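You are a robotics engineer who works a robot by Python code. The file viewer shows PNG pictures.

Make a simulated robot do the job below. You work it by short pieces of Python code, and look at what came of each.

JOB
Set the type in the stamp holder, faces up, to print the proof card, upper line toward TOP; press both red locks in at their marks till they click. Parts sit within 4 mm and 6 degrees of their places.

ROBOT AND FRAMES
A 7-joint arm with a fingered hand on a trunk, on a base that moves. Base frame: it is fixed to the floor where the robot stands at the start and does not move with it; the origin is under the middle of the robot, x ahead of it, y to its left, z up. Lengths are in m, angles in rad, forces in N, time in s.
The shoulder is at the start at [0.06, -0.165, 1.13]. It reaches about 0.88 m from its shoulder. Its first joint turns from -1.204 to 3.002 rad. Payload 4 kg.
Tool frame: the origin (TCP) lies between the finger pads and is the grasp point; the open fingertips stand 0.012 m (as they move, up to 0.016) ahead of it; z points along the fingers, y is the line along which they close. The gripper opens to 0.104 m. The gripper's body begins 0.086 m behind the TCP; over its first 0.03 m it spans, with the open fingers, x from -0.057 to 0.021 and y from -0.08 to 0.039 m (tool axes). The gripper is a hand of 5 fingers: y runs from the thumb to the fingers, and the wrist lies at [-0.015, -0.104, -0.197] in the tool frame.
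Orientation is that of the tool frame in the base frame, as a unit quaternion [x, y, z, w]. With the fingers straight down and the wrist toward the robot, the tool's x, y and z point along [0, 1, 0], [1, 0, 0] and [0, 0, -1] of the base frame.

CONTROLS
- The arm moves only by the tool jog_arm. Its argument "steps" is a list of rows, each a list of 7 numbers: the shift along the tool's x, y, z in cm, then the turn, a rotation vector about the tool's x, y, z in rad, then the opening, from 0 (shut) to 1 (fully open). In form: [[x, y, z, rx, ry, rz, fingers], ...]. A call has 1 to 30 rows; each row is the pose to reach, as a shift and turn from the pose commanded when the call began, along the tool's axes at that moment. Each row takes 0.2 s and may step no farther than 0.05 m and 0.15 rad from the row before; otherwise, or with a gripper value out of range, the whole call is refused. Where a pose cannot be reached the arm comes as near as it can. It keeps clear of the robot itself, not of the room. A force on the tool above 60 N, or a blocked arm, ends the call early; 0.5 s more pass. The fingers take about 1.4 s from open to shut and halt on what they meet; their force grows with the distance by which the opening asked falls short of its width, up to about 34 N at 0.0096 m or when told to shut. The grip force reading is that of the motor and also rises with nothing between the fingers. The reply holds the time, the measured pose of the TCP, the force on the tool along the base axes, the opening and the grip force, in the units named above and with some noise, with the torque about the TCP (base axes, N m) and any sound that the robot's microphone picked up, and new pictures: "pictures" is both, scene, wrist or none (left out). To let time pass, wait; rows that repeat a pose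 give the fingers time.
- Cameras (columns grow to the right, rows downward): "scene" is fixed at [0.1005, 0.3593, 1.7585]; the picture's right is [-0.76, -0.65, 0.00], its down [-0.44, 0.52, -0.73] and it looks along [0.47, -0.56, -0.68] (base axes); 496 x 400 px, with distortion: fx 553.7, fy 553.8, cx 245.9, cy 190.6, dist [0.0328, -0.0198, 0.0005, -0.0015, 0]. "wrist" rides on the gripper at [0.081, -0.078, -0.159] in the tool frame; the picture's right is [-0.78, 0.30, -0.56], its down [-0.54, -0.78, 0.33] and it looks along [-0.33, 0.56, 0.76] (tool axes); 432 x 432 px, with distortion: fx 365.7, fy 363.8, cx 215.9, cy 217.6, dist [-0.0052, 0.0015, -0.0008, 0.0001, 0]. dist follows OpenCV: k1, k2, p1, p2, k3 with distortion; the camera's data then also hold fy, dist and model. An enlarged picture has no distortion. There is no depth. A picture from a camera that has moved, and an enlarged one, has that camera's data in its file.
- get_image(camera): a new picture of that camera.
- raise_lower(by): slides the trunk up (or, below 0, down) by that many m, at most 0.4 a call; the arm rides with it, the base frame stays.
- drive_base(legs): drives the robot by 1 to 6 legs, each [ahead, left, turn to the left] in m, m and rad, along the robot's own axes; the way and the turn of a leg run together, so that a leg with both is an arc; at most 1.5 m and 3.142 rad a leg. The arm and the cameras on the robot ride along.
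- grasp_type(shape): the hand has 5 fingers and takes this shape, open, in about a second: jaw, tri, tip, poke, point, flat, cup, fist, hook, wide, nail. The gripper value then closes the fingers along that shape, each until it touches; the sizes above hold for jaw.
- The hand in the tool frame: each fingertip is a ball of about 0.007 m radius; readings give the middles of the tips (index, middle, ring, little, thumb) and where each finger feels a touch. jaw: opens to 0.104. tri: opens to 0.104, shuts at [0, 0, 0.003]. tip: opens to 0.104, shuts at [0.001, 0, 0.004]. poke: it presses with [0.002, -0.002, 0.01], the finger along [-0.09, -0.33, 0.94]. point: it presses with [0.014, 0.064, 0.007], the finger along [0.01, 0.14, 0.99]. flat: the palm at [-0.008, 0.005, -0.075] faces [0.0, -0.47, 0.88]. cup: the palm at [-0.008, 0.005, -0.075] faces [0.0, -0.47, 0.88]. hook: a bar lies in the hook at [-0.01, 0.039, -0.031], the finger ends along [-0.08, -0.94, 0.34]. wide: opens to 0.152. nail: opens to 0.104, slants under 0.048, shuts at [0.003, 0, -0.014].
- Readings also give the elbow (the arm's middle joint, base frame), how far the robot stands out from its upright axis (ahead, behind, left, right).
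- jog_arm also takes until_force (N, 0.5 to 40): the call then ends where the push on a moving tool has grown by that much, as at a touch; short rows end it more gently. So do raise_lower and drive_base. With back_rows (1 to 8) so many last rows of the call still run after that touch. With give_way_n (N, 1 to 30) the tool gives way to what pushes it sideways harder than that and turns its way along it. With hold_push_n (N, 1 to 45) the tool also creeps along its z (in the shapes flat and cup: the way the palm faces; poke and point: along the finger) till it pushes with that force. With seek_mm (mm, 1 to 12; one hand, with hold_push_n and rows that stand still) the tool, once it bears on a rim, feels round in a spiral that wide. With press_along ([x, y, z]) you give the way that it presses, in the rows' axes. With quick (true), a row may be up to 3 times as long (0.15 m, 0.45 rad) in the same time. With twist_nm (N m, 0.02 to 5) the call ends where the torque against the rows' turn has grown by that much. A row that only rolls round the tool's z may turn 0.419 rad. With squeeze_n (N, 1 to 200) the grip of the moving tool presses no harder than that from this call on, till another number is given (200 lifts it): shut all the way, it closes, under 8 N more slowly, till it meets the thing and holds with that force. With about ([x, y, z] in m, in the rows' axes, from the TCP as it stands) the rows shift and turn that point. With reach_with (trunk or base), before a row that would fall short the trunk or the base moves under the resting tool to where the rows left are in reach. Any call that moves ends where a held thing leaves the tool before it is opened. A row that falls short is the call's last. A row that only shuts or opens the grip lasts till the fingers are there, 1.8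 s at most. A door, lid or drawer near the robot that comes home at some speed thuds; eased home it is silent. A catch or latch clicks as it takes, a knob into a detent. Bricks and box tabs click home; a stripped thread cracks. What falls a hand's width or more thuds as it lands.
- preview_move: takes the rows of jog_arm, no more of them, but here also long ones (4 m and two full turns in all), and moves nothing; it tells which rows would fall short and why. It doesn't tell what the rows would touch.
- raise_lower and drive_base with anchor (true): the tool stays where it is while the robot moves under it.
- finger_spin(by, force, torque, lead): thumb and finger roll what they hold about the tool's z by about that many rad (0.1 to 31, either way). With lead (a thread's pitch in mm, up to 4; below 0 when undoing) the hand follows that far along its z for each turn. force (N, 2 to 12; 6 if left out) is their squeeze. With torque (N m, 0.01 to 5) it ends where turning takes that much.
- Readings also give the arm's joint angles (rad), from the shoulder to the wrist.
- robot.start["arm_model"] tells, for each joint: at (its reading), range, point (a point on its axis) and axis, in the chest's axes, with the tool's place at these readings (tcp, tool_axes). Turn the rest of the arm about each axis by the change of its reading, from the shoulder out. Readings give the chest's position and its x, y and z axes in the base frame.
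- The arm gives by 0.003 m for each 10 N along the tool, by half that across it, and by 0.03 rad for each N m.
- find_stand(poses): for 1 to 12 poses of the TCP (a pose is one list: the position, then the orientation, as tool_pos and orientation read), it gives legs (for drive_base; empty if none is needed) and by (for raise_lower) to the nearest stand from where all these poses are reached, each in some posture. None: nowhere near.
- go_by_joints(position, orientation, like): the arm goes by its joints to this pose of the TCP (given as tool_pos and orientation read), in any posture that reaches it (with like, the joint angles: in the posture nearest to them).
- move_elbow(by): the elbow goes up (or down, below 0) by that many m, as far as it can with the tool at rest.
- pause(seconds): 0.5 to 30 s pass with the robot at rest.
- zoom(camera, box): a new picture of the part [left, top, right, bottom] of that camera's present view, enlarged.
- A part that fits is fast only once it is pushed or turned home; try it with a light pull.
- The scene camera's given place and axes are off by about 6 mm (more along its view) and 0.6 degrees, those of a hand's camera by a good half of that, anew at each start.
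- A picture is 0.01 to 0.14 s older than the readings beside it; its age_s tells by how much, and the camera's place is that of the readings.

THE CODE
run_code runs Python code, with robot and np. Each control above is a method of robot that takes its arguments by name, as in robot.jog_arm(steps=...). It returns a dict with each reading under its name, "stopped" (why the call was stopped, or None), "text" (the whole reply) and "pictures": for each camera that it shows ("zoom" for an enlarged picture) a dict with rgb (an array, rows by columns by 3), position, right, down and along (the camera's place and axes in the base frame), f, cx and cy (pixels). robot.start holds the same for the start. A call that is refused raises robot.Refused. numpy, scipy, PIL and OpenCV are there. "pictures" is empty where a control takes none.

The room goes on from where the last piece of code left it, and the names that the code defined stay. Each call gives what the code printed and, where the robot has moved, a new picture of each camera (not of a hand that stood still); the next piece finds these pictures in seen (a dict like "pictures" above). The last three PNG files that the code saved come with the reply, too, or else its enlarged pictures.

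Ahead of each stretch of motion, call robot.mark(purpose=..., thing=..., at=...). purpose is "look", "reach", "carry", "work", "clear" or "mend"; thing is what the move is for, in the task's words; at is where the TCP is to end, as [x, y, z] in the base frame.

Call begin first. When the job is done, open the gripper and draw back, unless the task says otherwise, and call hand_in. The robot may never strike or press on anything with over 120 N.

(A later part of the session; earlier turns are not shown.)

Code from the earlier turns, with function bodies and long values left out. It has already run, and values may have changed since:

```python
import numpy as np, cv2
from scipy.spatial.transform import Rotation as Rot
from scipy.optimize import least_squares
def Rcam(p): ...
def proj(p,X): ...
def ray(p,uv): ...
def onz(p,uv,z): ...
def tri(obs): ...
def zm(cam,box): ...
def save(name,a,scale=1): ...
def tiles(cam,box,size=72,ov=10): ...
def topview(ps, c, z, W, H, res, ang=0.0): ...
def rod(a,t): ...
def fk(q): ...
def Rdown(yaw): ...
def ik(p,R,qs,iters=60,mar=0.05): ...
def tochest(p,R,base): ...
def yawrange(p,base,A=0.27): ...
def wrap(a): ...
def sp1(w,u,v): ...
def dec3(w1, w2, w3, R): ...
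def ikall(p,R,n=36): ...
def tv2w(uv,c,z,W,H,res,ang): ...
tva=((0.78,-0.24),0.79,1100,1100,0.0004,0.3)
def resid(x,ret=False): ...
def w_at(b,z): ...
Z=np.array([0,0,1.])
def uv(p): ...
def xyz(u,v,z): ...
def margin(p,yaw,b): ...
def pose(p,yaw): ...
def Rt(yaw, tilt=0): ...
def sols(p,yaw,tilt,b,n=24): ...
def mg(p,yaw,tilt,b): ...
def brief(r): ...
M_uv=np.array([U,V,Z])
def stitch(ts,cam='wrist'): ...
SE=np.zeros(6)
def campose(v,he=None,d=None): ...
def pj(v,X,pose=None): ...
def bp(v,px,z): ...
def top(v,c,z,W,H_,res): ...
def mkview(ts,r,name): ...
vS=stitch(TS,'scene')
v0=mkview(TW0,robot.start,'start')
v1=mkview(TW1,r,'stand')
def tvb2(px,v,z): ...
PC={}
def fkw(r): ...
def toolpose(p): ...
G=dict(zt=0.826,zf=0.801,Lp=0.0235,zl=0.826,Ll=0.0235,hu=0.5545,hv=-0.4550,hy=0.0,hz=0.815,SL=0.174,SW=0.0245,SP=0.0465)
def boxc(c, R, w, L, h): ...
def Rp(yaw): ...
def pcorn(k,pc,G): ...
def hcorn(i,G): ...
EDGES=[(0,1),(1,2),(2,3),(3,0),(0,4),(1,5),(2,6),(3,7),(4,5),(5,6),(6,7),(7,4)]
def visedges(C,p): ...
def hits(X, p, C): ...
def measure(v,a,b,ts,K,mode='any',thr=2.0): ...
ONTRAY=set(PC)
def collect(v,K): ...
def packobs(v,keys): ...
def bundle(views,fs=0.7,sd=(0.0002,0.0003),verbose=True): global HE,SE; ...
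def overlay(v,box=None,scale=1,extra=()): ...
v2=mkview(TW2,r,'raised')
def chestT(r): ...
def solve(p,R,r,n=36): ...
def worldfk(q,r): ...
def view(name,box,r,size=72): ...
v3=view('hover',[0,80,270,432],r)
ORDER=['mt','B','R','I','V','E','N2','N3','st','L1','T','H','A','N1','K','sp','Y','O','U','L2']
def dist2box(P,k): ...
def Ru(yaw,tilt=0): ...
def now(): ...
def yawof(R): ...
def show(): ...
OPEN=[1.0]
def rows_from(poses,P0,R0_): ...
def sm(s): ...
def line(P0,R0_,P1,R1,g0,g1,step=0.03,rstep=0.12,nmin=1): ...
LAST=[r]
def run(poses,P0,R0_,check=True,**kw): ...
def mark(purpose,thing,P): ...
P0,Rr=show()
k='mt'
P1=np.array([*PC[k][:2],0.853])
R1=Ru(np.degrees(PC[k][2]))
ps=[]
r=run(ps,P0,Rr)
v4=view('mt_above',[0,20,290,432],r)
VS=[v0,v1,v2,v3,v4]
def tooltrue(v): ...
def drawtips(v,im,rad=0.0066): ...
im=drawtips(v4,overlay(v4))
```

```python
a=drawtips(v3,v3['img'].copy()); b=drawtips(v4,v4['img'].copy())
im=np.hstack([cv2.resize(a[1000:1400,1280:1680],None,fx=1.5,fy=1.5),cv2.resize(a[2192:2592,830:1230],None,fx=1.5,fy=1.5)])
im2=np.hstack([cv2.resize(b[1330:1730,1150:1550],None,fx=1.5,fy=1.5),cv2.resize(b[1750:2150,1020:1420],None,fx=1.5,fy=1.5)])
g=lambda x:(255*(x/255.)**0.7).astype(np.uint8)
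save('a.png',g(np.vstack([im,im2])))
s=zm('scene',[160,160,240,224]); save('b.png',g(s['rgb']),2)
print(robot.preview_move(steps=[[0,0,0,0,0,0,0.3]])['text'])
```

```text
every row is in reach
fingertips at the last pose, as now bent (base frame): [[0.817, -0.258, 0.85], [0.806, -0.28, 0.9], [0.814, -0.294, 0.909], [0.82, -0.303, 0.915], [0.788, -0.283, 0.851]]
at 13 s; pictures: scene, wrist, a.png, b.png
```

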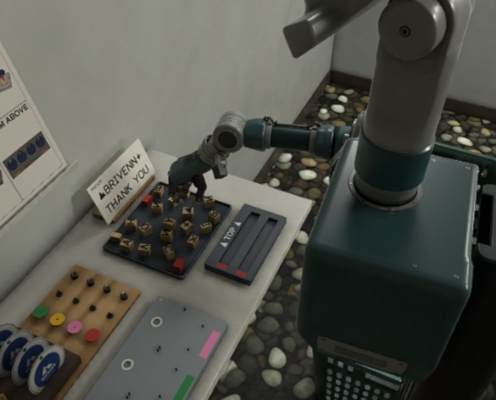

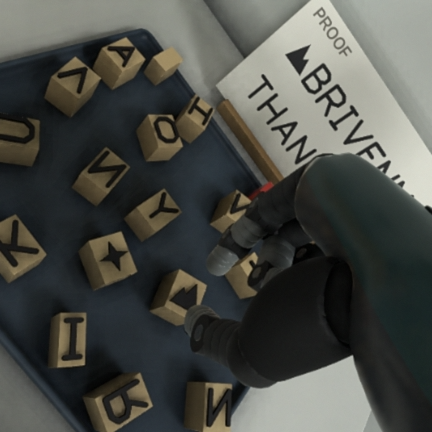

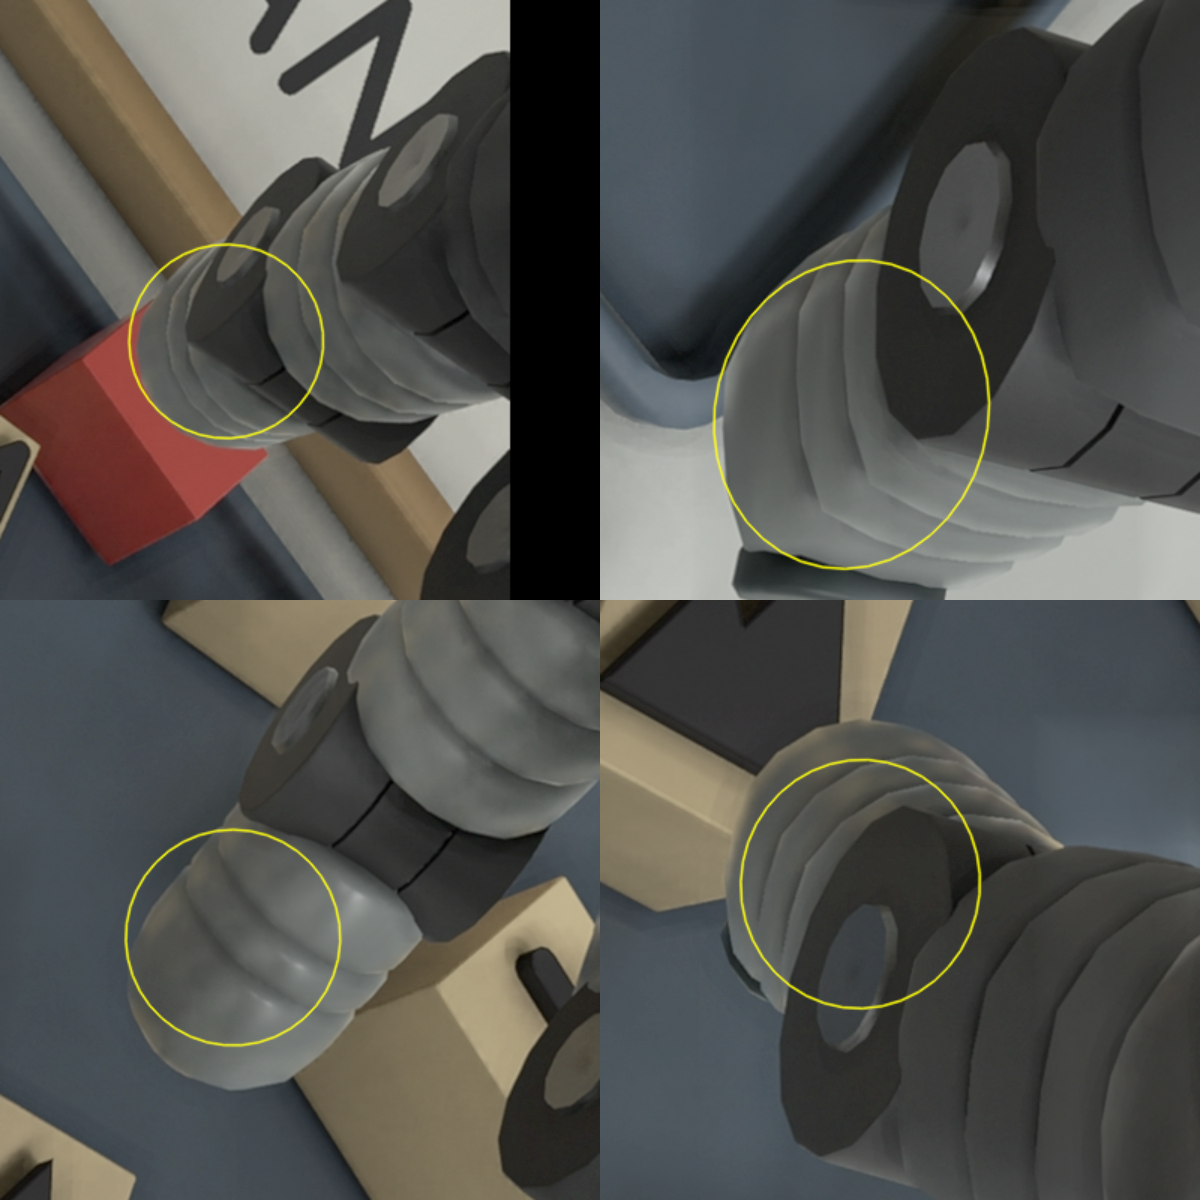

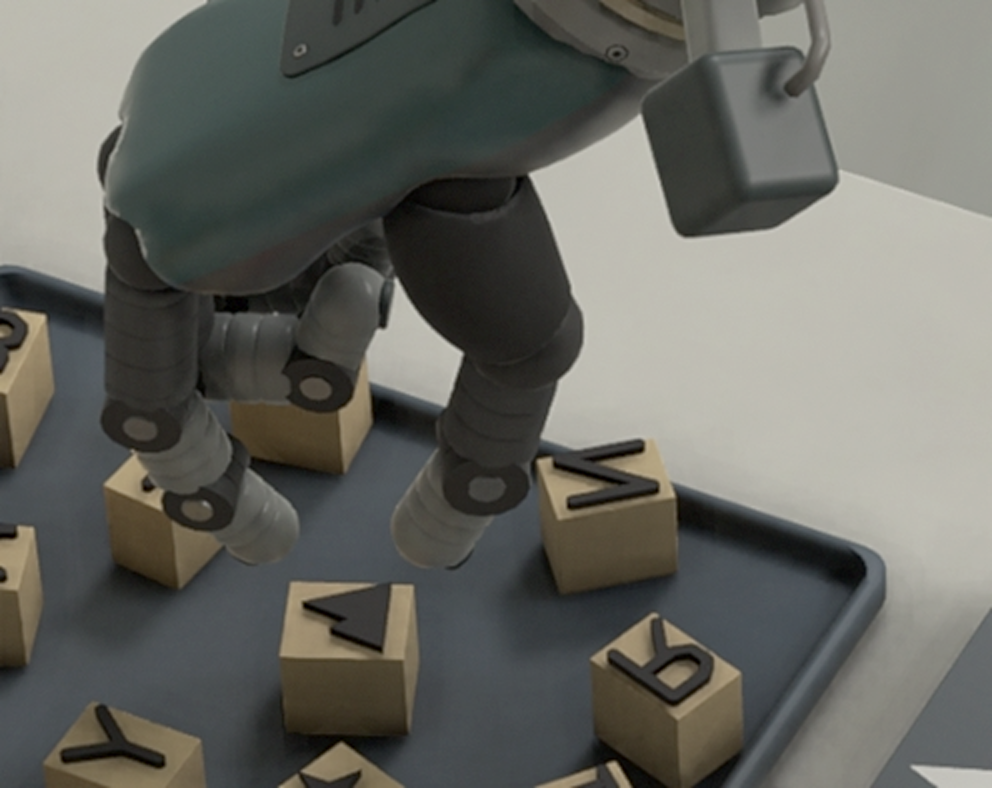

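```python
vS['tray']=set(PC); collect(vS,25); VS=[v0,v1,v2,v3,v4,vS]
SE[:]=0
def fitcam(v,Ks=(40,20,10,5)):
    global SE
    keys=list(PC)+[0,1]; Cs=np.array([pcorn(k,PC[k],G) for k in PC]+[hcorn(0,G),hcorn(1,G)])
    for K in Ks:
        collect(v,K); ki,i,j,t,m,n=packobs(v,keys); X=Cs[ki,i]+t[:,None]*(Cs[ki,j]-Cs[ki,i])
        if v['cam']=='wrist': f=lambda x:np.r_[((pj(v,X,campose(v,None,x))-m)*n).sum(1),x/0.002]; x0=v['d']
        else: f=lambda x:np.r_[((pj(v,X,campose(v,x))-m)*n).sum(1),x/0.01]; x0=SE
        s=least_squares(f,x0,loss='cauchy',f_scale=max(0.5,K/8),x_scale=0.001)
        if v['cam']=='wrist': v['d']=s.x
        else: SE=s.x
    return np.median(np.abs(s.fun)),len(s.fun)
# seed the scene offset from one clicked corner
Xs=uv(tv2w((847,813),*tva)); px=pj(vS,Xs,(vS['p'],vS['R']))[0]; pr=pj(vS,hcorn(0,G)[2])[0]; print(px-pr)
SE[3]=(px-pr)[1]/vS['f']; SE[4]=-(px-pr)[0]/vS['f']; print(px-pj(vS,hcorn(0,G)[2])[0])
print(fitcam(vS,(12,8,5,4)),SE*1000)
def sray(p,px):
    o,d=ray(p,px); v=vS; dc=v['R']@(M_uv@d); P,R=campose(v); return P,R.T@dc
def wray(v,px):
    P,R=campose(v); d=R.T@np.array([(px[0]-v['cx'])/v['f'],(px[1]-v['cy'])/v['f'],1]); return P,d/np.linalg.norm(d)
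def tri2(rays):
    A_=np.zeros((3,3));b=np.zeros(3)
    for o,d in rays: M=np.eye(3)-np.outer(d,d);A_+=M;b+=M@o
    X=np.linalg.solve(A_,b); return X,[np.linalg.norm(np.cross(X-o,d)) for o,d in rays]
P,R=tooltrue(v4)
for nm,a,b in [('idx tip',(262,527),(1307,1585)),('th tip',(430,527),(1188,1913)),('idx dip',(196,508),(1363,1398)),('th ip',(486,488),(1192,2000))]:
    X,e=tri2([sray(s,(np.array(a)+0.5)/2-0.5),wray(v4,b)]); print(nm,(X*1000).round(1),'tool',(R.T@(X-P)*1000).round(1),np.round(np.array(e)*1000,2))
print(r['fingertips'])
```

```text
[-24.549  11.045]
[-0.001 -0.002]
(np.float64(0.1674596205270827), 847) [-0.008 -5.042 -4.145 -0.549  7.463 -9.374]
idx tip [ 718.6 -465.   851.2] tool [ 0.2 15.1  2. ] [0.02 0.02]
th tip [ 688.1 -477.   853.3] tool [  1.4 -17.6   0.1] [0.36 0.36]
idx dip [ 725.4 -453.2  864.4] tool [  8.2  26.1 -11.2] [0.6 0.6]
th ip [ 674.9 -476.3  870.1] tool [  7.4 -29.5 -16.6] [0.12 0.12]
[[0.001, 0.0182, 0.0028], [-0.0084, -0.004, -0.0473], [-0.025, -0.0067, -0.0558], [-0.0362, -0.0082, -0.0616], [-0.0005, -0.019, 0.0018]]
at 13 s; pictures: none, as the robot has not moved
```

```python
TIP=np.array([0.0005,-0.0009,0.0010])   # middle of the pinch in my tool frame
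def graspP(k,R,depth=0.0043): return np.array([*PC[k][:2],(G['zl'] if k[0]=='L' else G['zt'])-depth])-R@TIP
P0,Rr=tooltrue(v4); k='mt'; R1=Ru(np.degrees(PC[k][2])); P1=graspP(k,R1); print(P0,P1)
Pm=P1.copy(); Pm[2]=0.843
ps=line(P0,Rr,Pm,R1,0.44,0.44,nmin=2)+line(Pm,R1,P1,R1,0.44,0.44,step=0.006)
r=run(ps,P0,Rr,until_force=4); show()
v5=view('mt_down',[0,20,290,432],r); v5['slots']=(); print(fitcam(v5,(14,6,4)),v5['d']*1000)
im=drawtips(v5,overlay(v5)); save('a.png',g(im[1250:2250,850:1650]))
s=zm('scene',[160,170,240,234]); save('b.png',g(s['rgb']),2)
```

```text
[ 0.705 -0.471  0.853] [ 0.706 -0.471  0.823]
t 14.8 stop None F [ 0.6 -0.6  0.3] gap 0.0452 gf 0.1 tips [-0.0001, 0.0303, 0.0041] [0.0001, -0.0311, 0.0027] q [-0.031, 0.878, -0.11, 1.627, 1.033, -0.857, -0.276]
   {"joints allow a turn about the tool's z of": [4.189, -2.793]}
  now [ 707.32 -470.64  823.13] yaw 23.71 z [2.3 4.9]
(np.float64(0.3255776749872676), 354) [-0.532 -0.503 -0.234 -0.352  0.012  0.937]
at 15 s; pictures: scene, wrist, a.png, b.png
```

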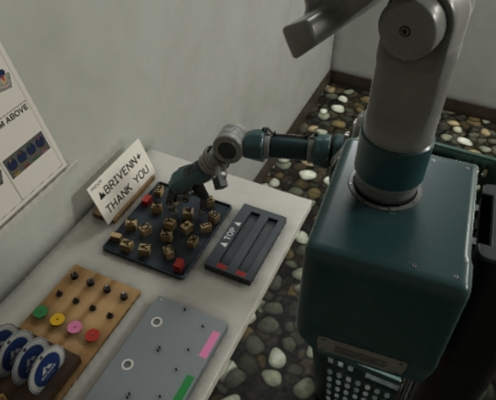

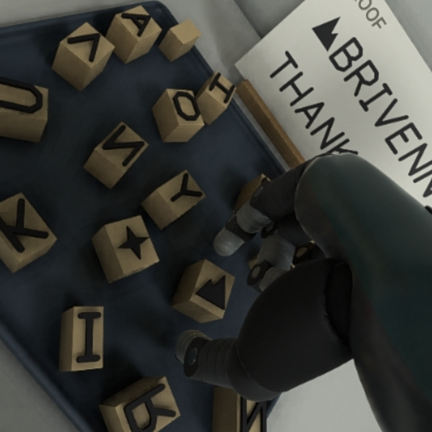

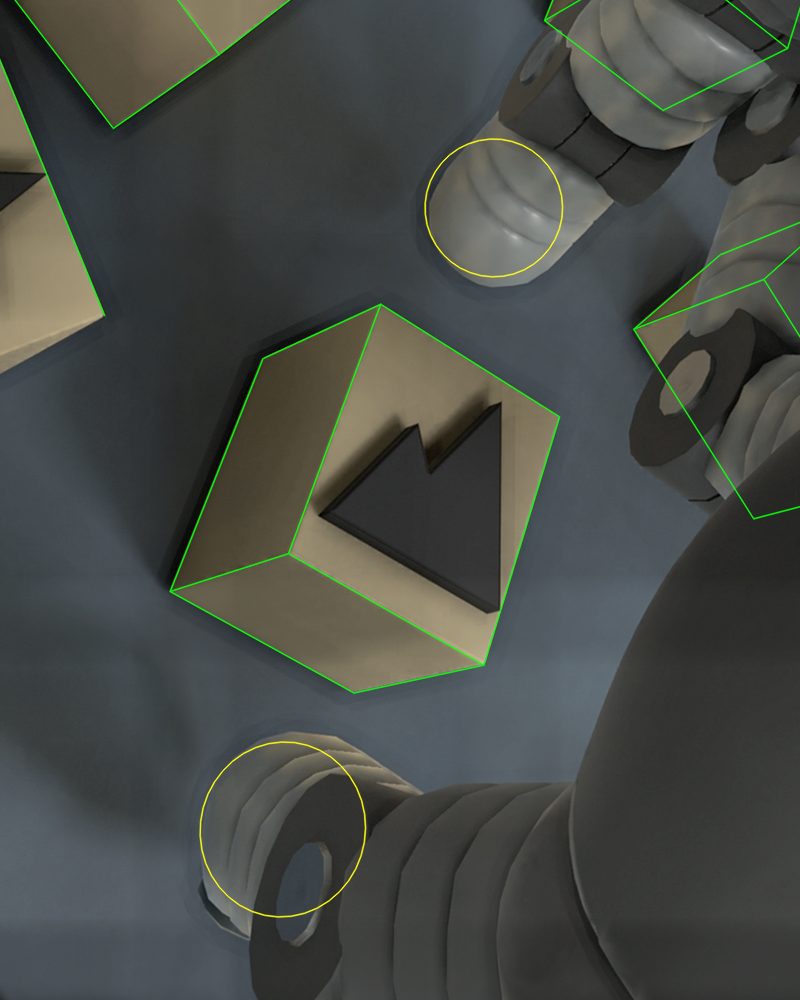

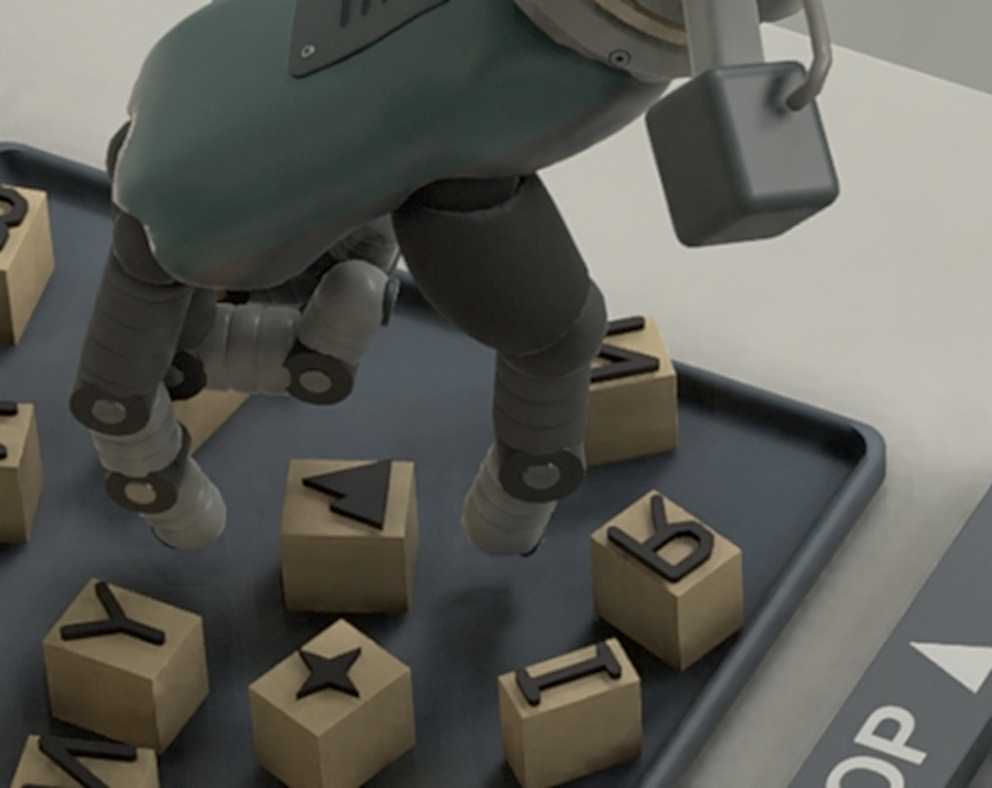

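```python
r=robot.jog_arm(steps=[[0,0,0,0,0,0,0.0]],squeeze_n=7); OPEN[0]=0; LAST[0]=r; print(r['text']); show()
v6=view('mt_held',[60,120,290,432],r); v6['slots']=(); v6['tray']=set(ONTRAY)-{'mt'}; print(fitcam(v6,(14,6,4)),v6['d']*1000)
v6['tray']=set(ONTRAY); im=drawtips(v6,overlay(v6)); save('a.png',g(im[1350:2150,900:1600]))
s=zm('scene',[160,170,240,234]); save('b.png',g(s['rgb']),1.5)
```

```text
time: 16.5
tool_pos: [0.8064, -0.2704, 0.823]
orientation: [0.432, 0.902, 0.003, 0.0]
wrist_force: [-1.0, -0.4, -0.3]
mean force: [-0.12, 0.03, -0.06]
ft_torque: [-0.01, 0.0, 0.01]
finger_gap: 0.0188
gripper_force: 7.4
shape: tip
fingertips: [[0.0002, 0.0141, 0.0036], [-0.0086, -0.0043, -0.0507], [-0.0253, -0.0074, -0.0595], [-0.0366, -0.009, -0.065], [-0.0003, -0.0192, 0.0038]]
touch: [[0.0006, 0.01, 0.0043], -, -, -, [0.0005, -0.0142, 0.0033]]
joint angles: [-0.033, 0.878, -0.11, 1.625, 1.033, -0.855, -0.278]
elbow: [0.4382, -0.4772, 1.059]
joints allow a turn about the tool's z of: [4.189, -2.793]
trunk travel left (down, up): [-0.775, 0.135]
robot x, y, heading: [0.2211, -0.1016, 0.356]
stands out: [0.534, 0.24, 0.24, 0.5]
chest position: [0.2267, -0.1068, 1.2816]
chest axes: [[0.9368, 0.3499, -0.0013], [-0.3499, 0.9368, 0.0036], [0.0025, -0.0029, 1.0]]
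  now [ 707.03 -471.14  822.77] yaw 23.7 z [2.6 4.7]
(np.float64(0.27237243259702476), 178) [-0.522 -0.522 -0.173 -0.825 -0.524  0.796]
at 16 s; pictures: scene, wrist, a.png, b.png
```

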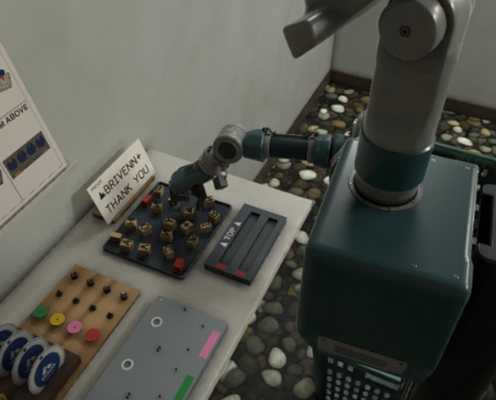

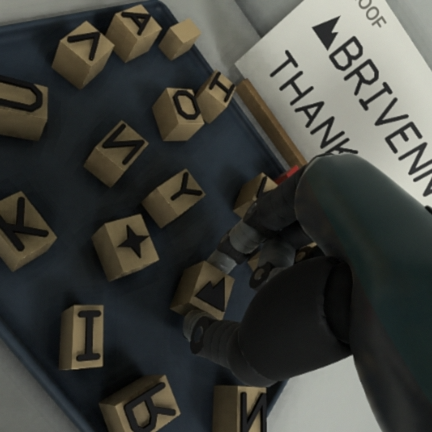

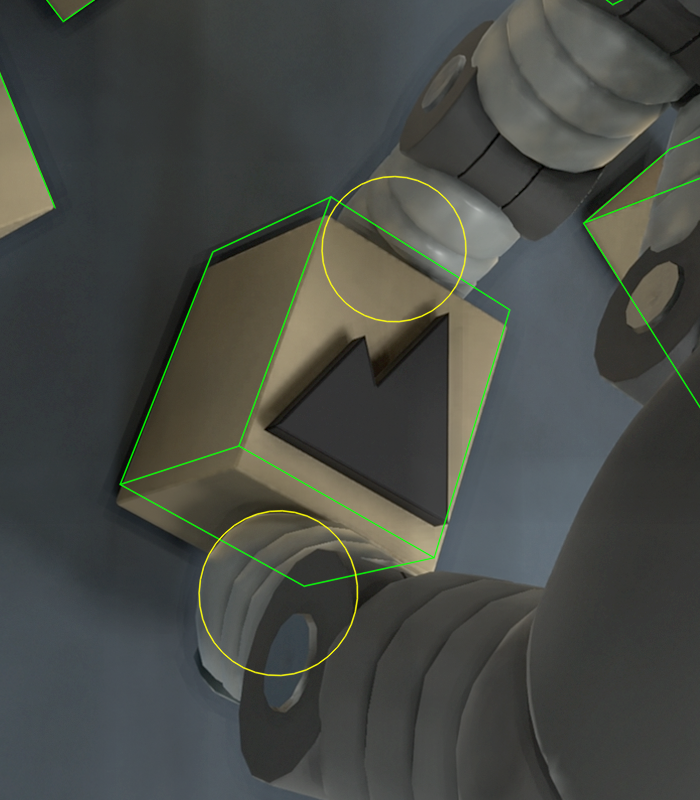

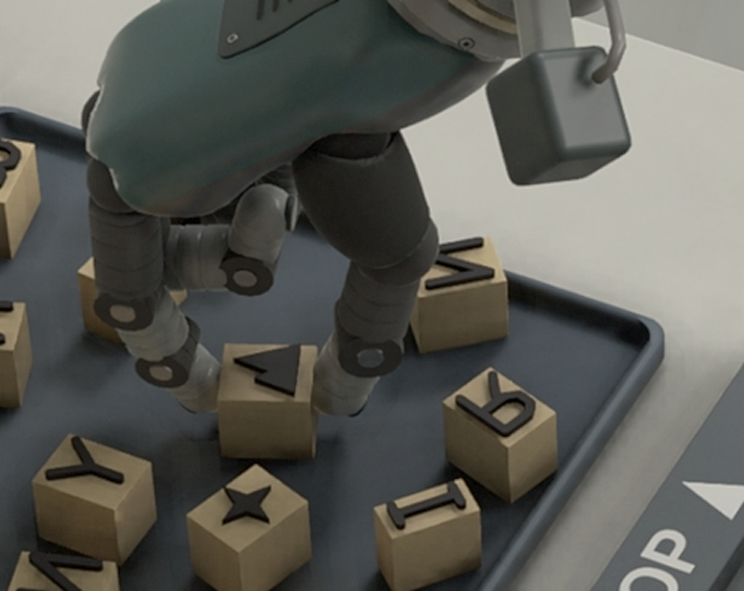

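```python
def dims(k): return (PC[k][3],G['Ll'] if k[0]=='L' else G['Lp'],(G['zl'] if k[0]=='L' else G['zt'])-G['zf'])
def fitbox(v,k,c,R,Ks=(24,12,6,4),free=(1,1,1,1,1,1),others=(),sd=(0.003,0.06)):
    p,_=campose(v); dm=dims(k); free=np.array(free,bool); c0=c.copy(); R00=R.copy(); x=np.zeros(6)
    def mk(x): return boxc(c0+x[:3],Rot.from_rotvec(x[3:]).as_matrix()@R00,*dm)
    for K in Ks:
        C=mk(x); o=[]
        for (i,j),inner in visedges(C,p):
            ts=np.linspace(0.08,0.92,14); X=C[i]+ts[:,None]*(C[j]-C[i]); ok=np.ones(len(ts),bool)
            for C2 in others: ok&=~hits(X,p,C2)
            for t,m,n in measure(v,C[i],C[j],ts[ok],K,'both' if inner else 'one',1.0): o.append((i,j,t,m,n))
        if len(o)<8: return c,R,(9,len(o))
        i,j,t,m,n=[np.array(a) for a in zip(*o)]
        def f(y):
            xx=np.zeros(6); xx[free]=y; C=mk(xx); X=C[i]+t[:,None]*(C[j]-C[i])
            return np.r_[((pj(v,X)-m)*n).sum(1),y/np.repeat(sd,3)[free]*max(0.5,K/8)]
        s=least_squares(f,x[free],loss='cauchy',f_scale=max(0.5,K/8),x_scale=0.001); x[free]=s.x
    e=np.abs(s.fun[:len(o)])
    return c0+x[:3],Rot.from_rotvec(x[3:]).as_matrix()@R00,(round(float(np.median(e)),2),int((e<1).sum()))
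def ang(R): return np.degrees([np.arctan2(R[1,1],R[0,1]),R[0,2],R[1,2]]).round(2)   # yaw, lean to +u, lean to +v
k='mt'; ONTRAY.discard(k); v6['tray']=set(ONTRAY)
c,Rb,q=fitbox(v6,k,np.array([*PC[k][:2],G['zt']]),Rp(PC[k][2])); print(c*1000,ang(Rb),q, PC[k]*1000)
P,R=tooltrue(v6); HOLD=(R.T@(c-P),R.T@Rb); print(HOLD[0]*1000)
ROWS=[['mt','B','R','I','V','E','N2','N1','st','L1'],['T','H','A','N3','K','sp','Y','O','U','L2']]
G['dep']=0.0100
def slotpos(k,gap=0.0):
    i=0 if k in ROWS[0] else 1; j=ROWS[i].index(k); s=sum(PC[a][3] for a in ROWS[i][:j])+PC[k][3]/2+gap
    R=Rp(G['hy']); c=np.array([G['hu'],G['hv'],G['hz']-G['dep']+dims(k)[2]])+R[:,1]*G['SP']*(0.5-i)+R[:,0]*(G['SL']/2-s)
    return c,R
DEP=G.pop('dep')
def slotpos(k,gap=0.0):
    i=0 if k in ROWS[0] else 1; j=ROWS[i].index(k); s=sum(PC[a][3] for a in ROWS[i][:j])+PC[k][3]/2+gap
    R=Rp(G['hy']); c=np.array([G['hu'],G['hv'],G['hz']-DEP+dims(k)[2]])+R[:,1]*G['SP']*(0.5-i)+R[:,0]*(G['SL']/2-s)
    return c,R
def toolfor(c,Rb): R=Rb@HOLD[1].T; return c-R@HOLD[0],R
def arc(P0,Ra,P1,Rb_,ztop,turn=None,g0=0,g1=0,gs=(0.1,0.7),speed=0.028,rs=0.135,rise=0.012):
    # up, across and down in one rounded path; turn = yaw change in deg (may exceed 180)
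    dy=wrap(np.radians(yawof(Rb_)-yawof(Ra))) if turn is None else np.radians(turn)
    rest=Rot.from_matrix((rod(Z,dy)@Ra).T@Rb_).as_rotvec()
    Lh=max(np.linalg.norm((P1-P0)[:2]),abs(dy)*speed/rs); up=max(ztop-P0[2],0); dn=max(ztop-P1[2],0); b=0.008
    tot=max(up-b,0)+Lh+max(dn-b,0)
    S=np.linspace(0,tot,600); sh=np.clip((S-max(up-b,0))/Lh,0,1)
    e=min(0.25,0.02/Lh); vel=np.clip(np.minimum(sh/e,(1-sh)/e),0,1); fr=np.cumsum(vel); fr/=fr[-1]
    def ease(x,h): 
        if h<=0: return np.ones_like(x)
        x=np.clip(x,0,h+b); return np.where(x<h-b,x,h-(h+b-x)**2/(4*b))/h if h>b else sm(x/(h+b))
    z=P0[2]+(ztop-P0[2])*(ease(S,up) if up>0 else fr)+(P1[2]-ztop)*((1-ease(tot-S,dn)) if dn>0 else fr)
    cost=np.r_[0,np.cumsum(np.maximum(np.hypot(np.diff(fr)*np.linalg.norm((P1-P0)[:2])/speed,np.diff(z)/rise),np.diff(fr)*np.hypot(dy,np.linalg.norm(rest))/rs))]
    n=int(np.ceil(cost[-1])); out=[]
    for cc in np.linspace(0,cost[-1],n+1)[1:]:
        f=np.interp(cc,cost,fr); zz=np.interp(cc,cost,z)
        out.append((np.r_[P0[:2]+(P1-P0)[:2]*f,zz],rod(Z,dy*f)@Ra@Rot.from_rotvec(rest*f).as_matrix(),g0+(g1-g0)*np.clip((f-gs[0])/(gs[1]-gs[0]),0,1)))
    return out
ct,Rtg=slotpos(k,0.003); ct[2]+=DEP+0.004
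P1,R1=toolfor(ct,Rtg); ps=arc(P,R,P1,R1,P[2]+0.034)
for a in ps: print(a[0]*1000,round(yawof(a[1]),1))
```

```text
[ 703.968 -472.109  826.139] [24.3  -0.09 -0.25] (0.12, 65) [ 705.316 -471.08   416.181   20.444]
[ 0.619 -2.493 -3.549]
[ 706.511 -471.658  834.159] 23.7
[ 706.511 -471.658  845.719] 23.7
[ 701.142 -473.835  856.48 ] 22.9
[ 676.174 -483.959  856.599] 18.7
[ 651.178 -494.094  856.599] 14.6
[ 626.182 -504.23   856.599] 10.4
[ 601.186 -514.365  856.599] 6.3
[ 576.19  -524.5    856.599] 2.1
[ 561.561 -530.432  850.11 ] -0.3
[ 561.506 -530.454  838.55 ] -0.3
at 16 s; pictures: none, as the robot has not moved
```

```python
PLACED={}
def collect_slots(v,K,others=()):
    p,_=campose(v); obs=[]
    for s in (0,1):
        C=hcorn(s,G)
        for i,j in EDGES[:4]:
            ts=np.linspace(0.02,0.98,40) if (i,j) in((1,2),(3,0)) else np.linspace(0.15,0.85,10)
            X=C[i]+ts[:,None]*(C[j]-C[i]); ok=np.ones(len(ts),bool)
            for C2 in others: ok&=~hits(X,p,C2)
            for t,m,n in measure(v,C[i],C[j],ts[ok],K,'any',0.8): obs.append((s,i,j,t,m,n))
    return obs
def fitview(v,others=(),Ks=(20,10,5,4)):
    keys=list(PC)+[0,1]; Cs=np.array([pcorn(k,PC[k],G) for k in PC]+[hcorn(0,G),hcorn(1,G)]); v['slots']=()
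    for n_,K in enumerate(Ks):
        collect(v,K); 
        if n_>0 or len(v['obs'])<60: v['obs']=v['obs']+collect_slots(v,K,others)
        ki,i,j,t,m,n=packobs(v,keys); X=Cs[ki,i]+t[:,None]*(Cs[ki,j]-Cs[ki,i])
        f=lambda x:np.r_[((pj(v,X,campose(v,None,x))-m)*n).sum(1),x/0.0007*max(0.5,K/8)]
        s=least_squares(f,v['d'],loss='cauchy',f_scale=max(0.5,K/8),x_scale=0.001); v['d']=s.x
    e=s.fun[:-6]; sl=ki>=len(PC)
    print('  view',v['name'],'tray',(~sl).sum(),round(float(np.median(np.abs(e[~sl]))),2) if (~sl).any() else '', 'slot',sl.sum(),round(float(np.median(np.abs(e[sl]))),2) if sl.any() else '','d',(v['d']*1000).round(2))
mark('carry','mountain type',P1-[0,0,0.012])
r=run(ps,P,R); show()
v7=view('mt_hover',[0,0,330,432],r)
P,R=tooltrue(v7); c=P+R@HOLD[0]; Rb=R@HOLD[1]; held=boxc(c,Rb,*dims(k))
fitview(v7,[held]); P,R=tooltrue(v7); c,Rb,q=fitbox(v7,k,P+R@HOLD[0],R@HOLD[1]); print(c*1000,ang(Rb),q,'target',ct*1000,ang(Rtg))
save('a.png',g(overlay(v7,(300,900,1700,2400),0.7,[boxc(c,Rb,*dims(k))])))
```

```text
t 19.0 stop None F [0.4 0.6 0.2] gap 0.017 gf 7.3 tips [0.0002, 0.0141, 0.0036] [-0.0003, -0.0192, 0.0038] q [-0.707, 0.726, 0.435, 2.03, 0.733, -0.838, 0.145]
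   {'touch': [[0.0, 0.009, 0.0041], None, None, None, [-0.0005, -0.0151, 0.003]], "joints allow a turn about the tool's z of": [4.538, -3.491]}
  now [ 562.73 -531.53  839.38] yaw -0.1 z [4.7 1.1]
  view mt_hover tray 345 0.31 slot 97 0.43 d [-0.74 -0.22 -0.69  0.05 -0.22  0.1 ]
[ 559.075 -530.816  842.19 ] [ 0.14 -0.7  -0.33] (0.27, 57) target [ 559.012 -529.818  842.096] [0.27 0.   0.  ]
at 19 s; pictures: scene, wrist, a.png
```

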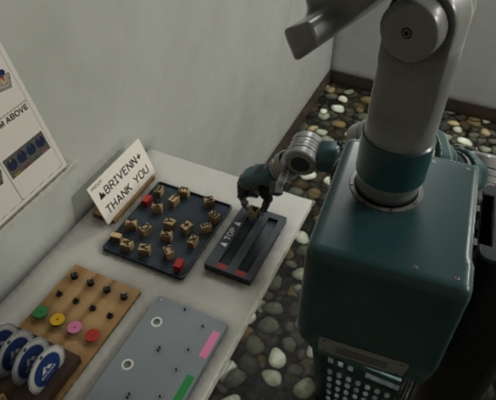

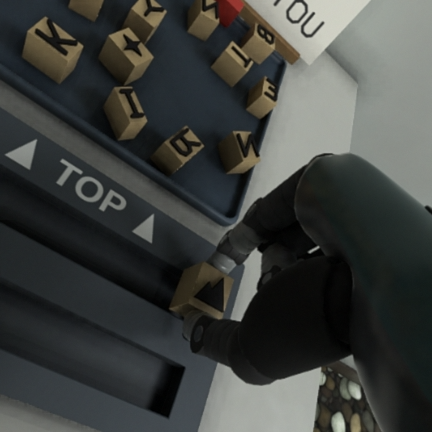

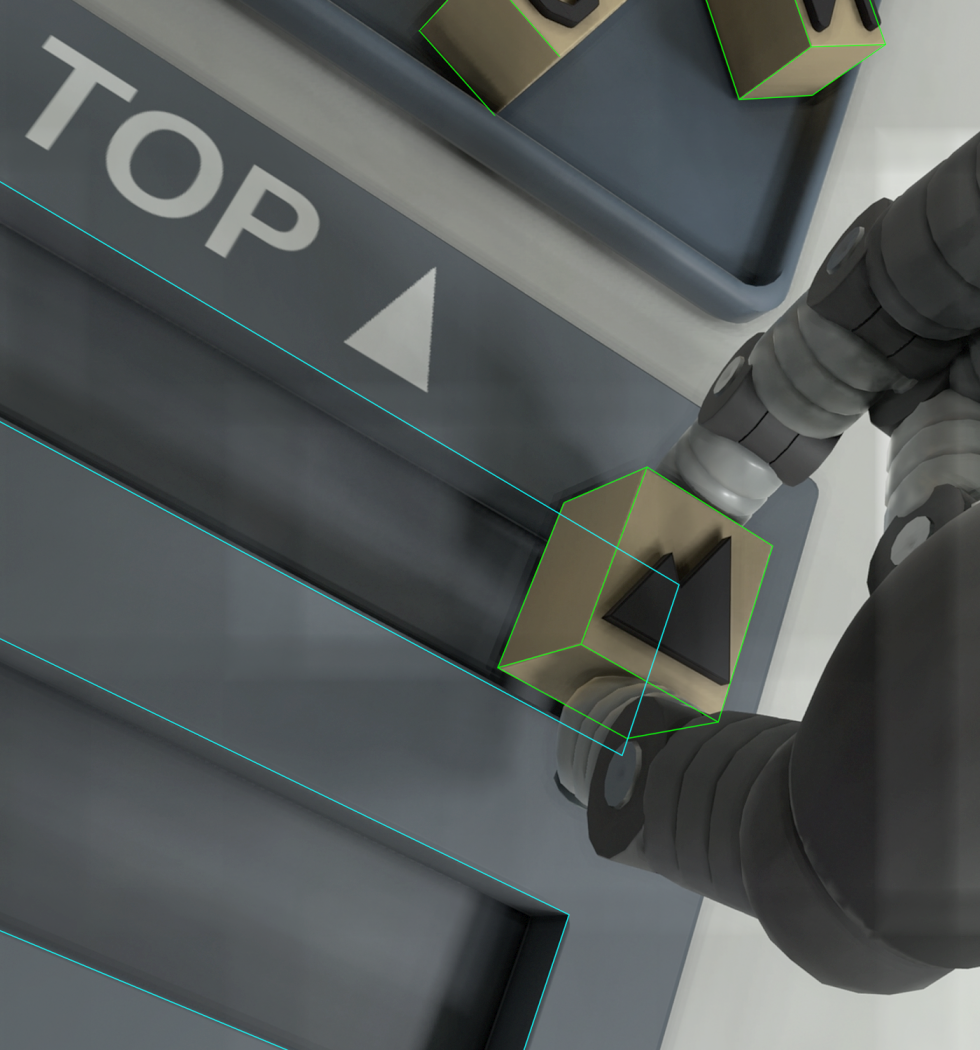

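```python
HOLD=(R.T@(c-P),R.T@Rb); print(HOLD[0]*1000)
c1,Rtg=slotpos(k,0.0018); c2=c1.copy(); c1[2]+=DEP+0.001; c2[2]+=0.0035; c3,_=slotpos(k,-0.0003); c3[2]+=0.003
Pa,R1=toolfor(c1,Rtg); Pb,_=toolfor(c2,Rtg); Pc,_=toolfor(c3,Rtg)
ps=[(Pa,R1,0),((Pa+Pb)/2,R1,0),(Pb,R1,0),(Pc,R1,0)]
r=run(ps,P,R,until_force=3); show()
def look(name,k,box=[40,110,300,432],others=()):
    v=view(name,box,LAST[0]); P,R=tooltrue(v); held=boxc(P+R@HOLD[0],R@HOLD[1],*dims(k))
    fitview(v,[held]+list(others)); P,R=tooltrue(v); return v,P,R
v8,P,R=look('mt_in',k,[0,0,300,432])
def inslot_mask():
    Rh=Rp(G['hy']); c=np.array([G['hu'],G['hv'],G['hz']-0.0022]); out=[]
    for off,w in [(0,G['SP']-G['SW']-0.0018),(-(G['SP']+G['SW'])/2-0.008,0.0142),((G['SP']+G['SW'])/2+0.008,0.0142)]:
        out.append(boxc(c+Rh[:,1]*off,Rh,0.2,w,0.012))
    return out
c,Rb,q=fitbox(v8,k,P+R@HOLD[0],R@HOLD[1],others=inslot_mask()); print(c*1000,ang(Rb),q,'target',c3*1000,'inhand',R.T@(c-P)*1000)
save('a.png',g(overlay(v8,(700,1250,1600,2300),0.9,[boxc(c,Rb,*dims(k))])))
```

```text
[ 0.938 -2.906 -3.516]
t 20.4 stop stopped in row 4: the force on the tool changed by as much as was asked; the commanded pose now lies on the row's line, as far along as the tool got F [0.4 0.2 3. ] gap 0.0162 gf 6.6 tips [0.0002, 0.0141, 0.0036] [-0.0003, -0.0192, 0.0038] q [-0.689, 0.724, 0.408, 2.009, 0.717, -0.834, 0.143]
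   {'touch': [[0.001, 0.0106, 0.0074], None, None, None, [0.0003, -0.0143, 0.0033]], "joints allow a turn about the tool's z of": [4.538, -3.491], 'stopped in row 4': "the force on the tool changed by as much as was asked; the commanded pose now lies on the row's line, as far along as the tool got"}
  now [ 561.73 -530.3   829.79] yaw -0.1 z [-4.5 -4.1]
  view mt_in tray 309 0.34 slot 98 0.4 d [ 0.09 -0.7  -0.19  0.39  0.26  0.39]
[ 556.876 -527.913  836.918] [-0.36  1.17 -1.28] (0.14, 41) target [ 559.027 -533.118  831.096] inhand [ 3.058 -4.978 -7.31 ]
at 20 s; pictures: scene, wrist, a.png
```

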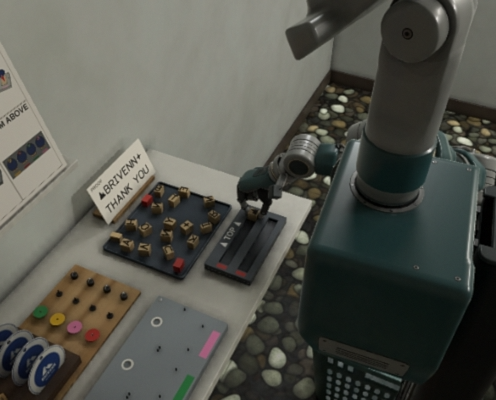

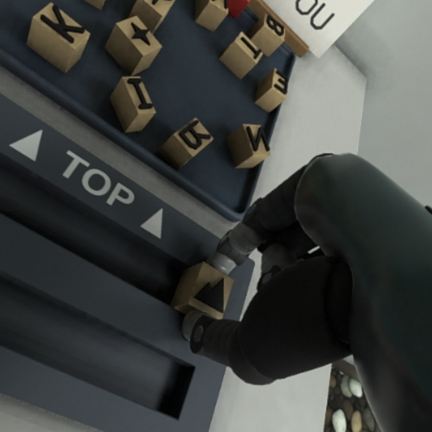

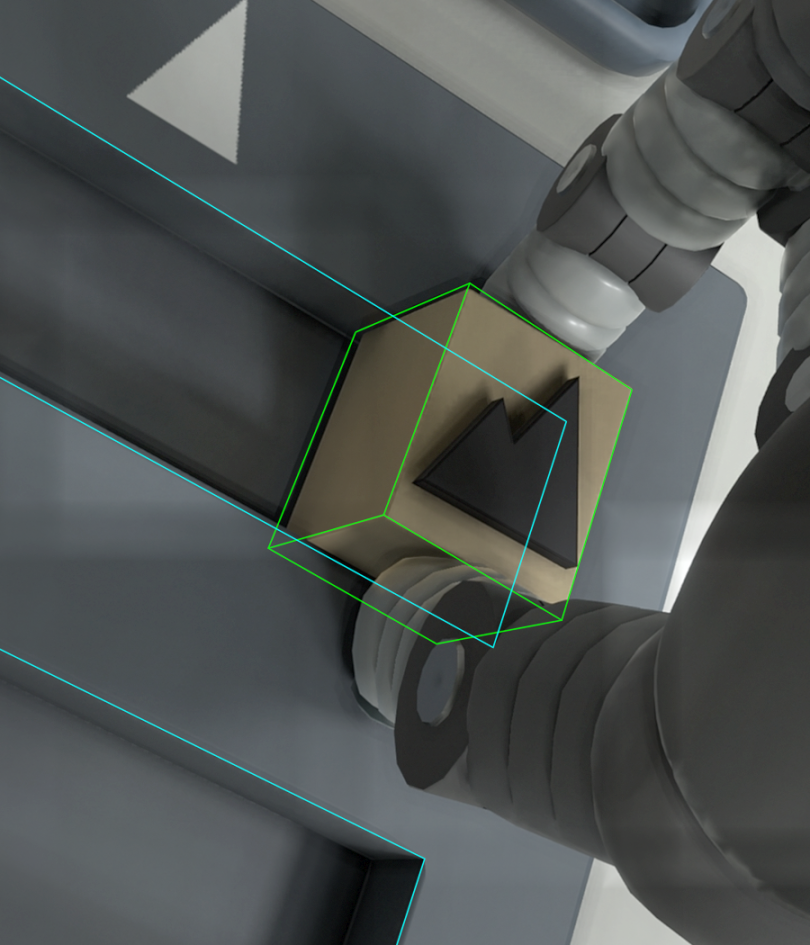

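```python
def gg(x,ga=0.55): return (255*(x/255.)**ga).astype(np.uint8)
def zcrop(v,X,w=72,size=72):
    q=pj(v,X)[0]/6; l=np.clip(q[0]-w/2,0,432-w); t=np.clip(q[1]-w/2,0,432-w); return zm('wrist',[l,t,l+w,t+w])
C=hcorn(0,G); a=zcrop(v8,np.array([C[0][0],-0.518,G['hz']]),44); b=zcrop(v8,hcorn(1,G)[2]+[-0.004,0.004,-0.003],60); c_=zcrop(v8,hcorn(1,G)[3]+[0.004,0.004,0],50)
s=zm('scene',[225,190,285,238])
save('a.png',np.hstack([gg(a['rgb']),gg(b['rgb']),gg(c_['rgb'])]))
save('b.png',g(s['rgb']),1.6)
```

```text
at 20 s; pictures: a.png, b.png
```

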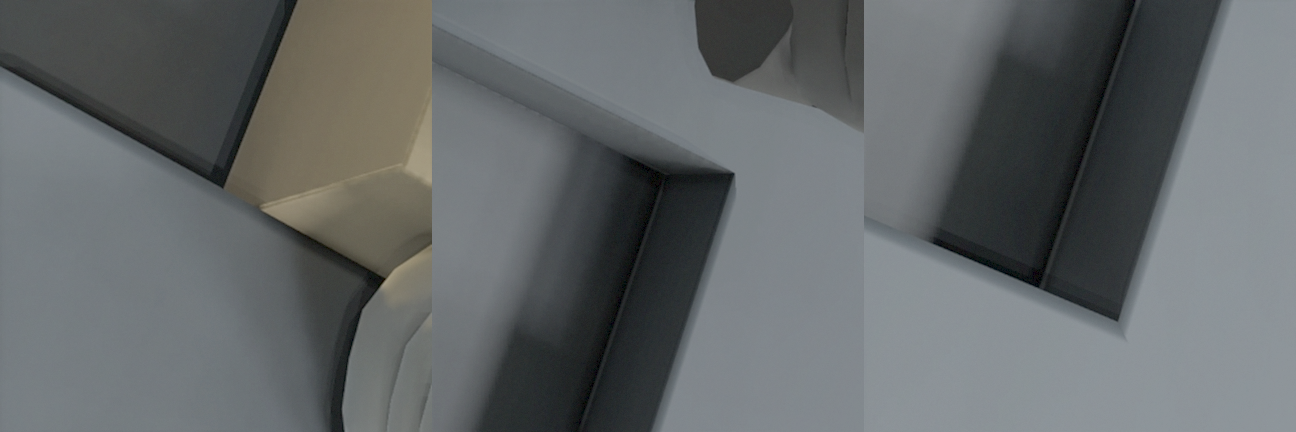

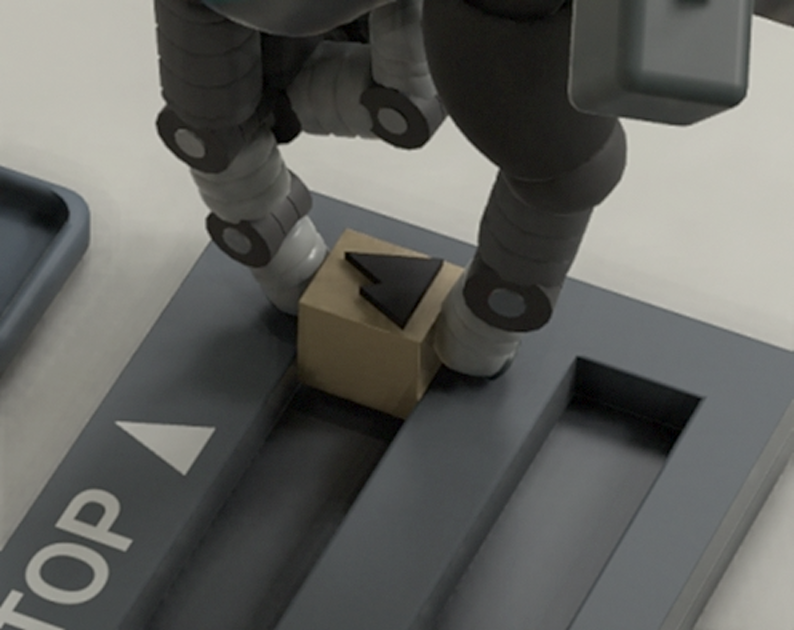

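```python
def zray(v,p,px):
    o,d=ray(p,px); dc=v['R']@(M_uv@d); P,R=campose(v); return P,R.T@dc
o,d=zray(v8,b,(302,174)); Xt=o+d*(G['hz']-o[2])/d[2]; o,d=zray(v8,b,(233,175)); t=np.linalg.lstsq(d[:2,None],Xt[:2]-o[:2],rcond=None)[0][0]; print('corner',Xt*1000,hcorn(1,G)[2]*1000,'floor',(o+d*t)*1000)
for nm,p,px in [('near edge up',a,(225,187)),('near edge up',a,(380,277)),('near edge low',c_,(256,321)),('near edge low',c_,(70,240))]:
    o,d=zray(v8,p,px); print(nm,(o+d*(G['hz']-0.0004-o[2])/d[2])*1000)
print(hcorn(0,G)[:4]*1000,hcorn(1,G)[:4]*1000)
c,Rb,q=fitbox(v8,k,P+R@HOLD[0],R@HOLD[1],Ks=(10,6,4),others=inslot_mask(),sd=(0.0002,0.03)); print(c*1000,ang(Rb),q,'target',c3*1000,'inhand',R.T@(c-P)*1000)
save('a.png',g(overlay(v8,(950,1450,1500,2050),1,[boxc(c,Rb,*dims(k))])))
```

```text
corner [ 525.566 -543.204  817.391] [ 525.653 -543.196  817.391] floor [ 525.589 -543.195  807.567]
near edge up [ 547.063 -518.107  816.991]
near edge up [ 546.876 -528.398  816.991]
near edge low [ 500.929 -543.726  816.991]
near edge low [ 500.984 -531.38   816.991]
[[ 545.615 -368.886  817.391]
 [ 570.901 -368.767  817.391]
 [ 571.717 -542.981  817.391]
 [ 546.43  -543.099  817.391]] [[ 499.551 -369.101  817.391]
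 [ 524.838 -368.983  817.391]
 [ 525.653 -543.196  817.391]
 [ 500.367 -543.315  817.391]]
[ 558.633 -529.956  833.058] [-0.2  -0.63  0.76] (0.65, 34) target [ 559.027 -533.118  831.096] inhand [ 1.032 -3.201 -3.451]
at 20 s; pictures: a.png
```

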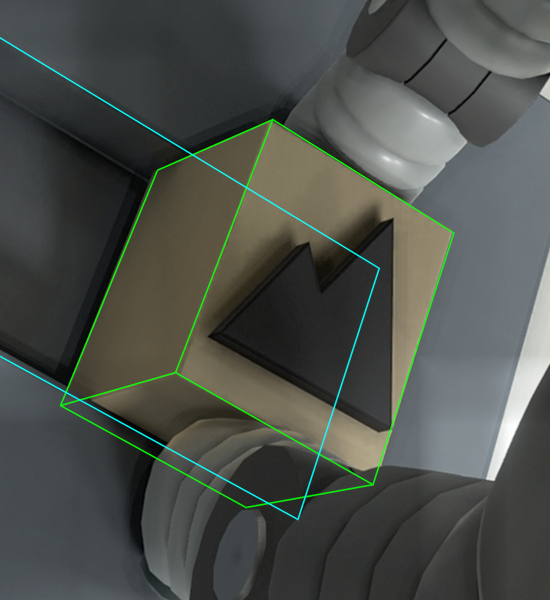

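```python
Pn=P+np.array([0.0005,-0.0032,0.0005])
r=run([(P+[0.0002,-0.001,0.0006],R,0),(Pn,R,0)],P,R); P,R=show()
mark('clear','mountain type',P+[0,0,0.03])
r=robot.jog_arm(steps=[[0,0,0,0,0,0,0.21],[0,0,0,0,0,0,0.25],[0,0,0,0,0,0,0.29]]); LAST[0]=r; print(r['text'])
v9,P,R=look('mt_rel',k,[0,0,300,432])
c0,R0b=slotpos(k); c,Rb,q=fitbox(v9,k,c0,R0b,Ks=(24,12,6,4),free=(1,1,0,0,0,1),others=inslot_mask()); print(c*1000,ang(Rb),q,'target',c0*1000)
save('a.png',g(drawtips(v9,overlay(v9,None,1,[boxc(c,Rb,*dims(k))]))[1400:2150,900:1550]))
```

```text
t 21.0 stop None F [-0.2  0.1  2.6] gap 0.0162 gf 7.1 tips [0.0002, 0.0141, 0.0036] [-0.0003, -0.0192, 0.0038] q [-0.693, 0.728, 0.41, 2.004, 0.726, -0.829, 0.14]
   {'touch': [[0.0011, 0.011, 0.0069], None, None, None, [0.0, -0.0145, 0.0032]], "joints allow a turn about the tool's z of": [4.538, -3.491]}
  now [ 561.4  -532.86  829.33] yaw -0.11 z [-3.7 -2.6]
time: 22.7
tool_pos: [0.681, -0.3676, 0.8293]
orientation: [0.609, 0.793, -0.003, 0.0]
wrist_force: [-0.7, 0.3, 3.0]
mean force: [-0.3, 0.23, 2.74]
ft_torque: [-0.03, 0.07, 0.01]
finger_gap: 0.0355
gripper_force: 2.4
shape: tip
fingertips: [[-0.0004, 0.0264, 0.0036], [-0.0092, -0.0028, -0.05], [-0.0252, -0.0056, -0.06], [-0.0367, -0.0088, -0.0656], [0.0, -0.0248, 0.0036]]
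touch: [-, -, -, -, [0.0037, -0.0286, 0.0115]]
joint angles: [-0.693, 0.728, 0.412, 2.004, 0.724, -0.831, 0.14]
elbow: [0.2827, -0.504, 1.0754]
joints allow a turn about the tool's z of: [4.538, -3.491]
trunk travel left (down, up): [-0.774, 0.136]
robot x, y, heading: [0.2211, -0.1016, 0.356]
stands out: [0.388, 0.24, 0.24, 0.476]
chest position: [0.2256, -0.1073, 1.279]
chest axes: [[0.9368, 0.3499, 0.0002], [-0.3499, 0.9368, 0.0033], [0.001, -0.0032, 1.0]]
  view mt_rel tray 304 0.33 slot 97 0.39 d [-0.24 -0.75  0.73 -0.58  2.89  0.95]
[ 560.065 -533.288  828.096] [-0.2  0.   0. ] (0.41, 53) target [ 559.026 -532.818  828.096]
at 23 s; pictures: scene, wrist, a.png
```

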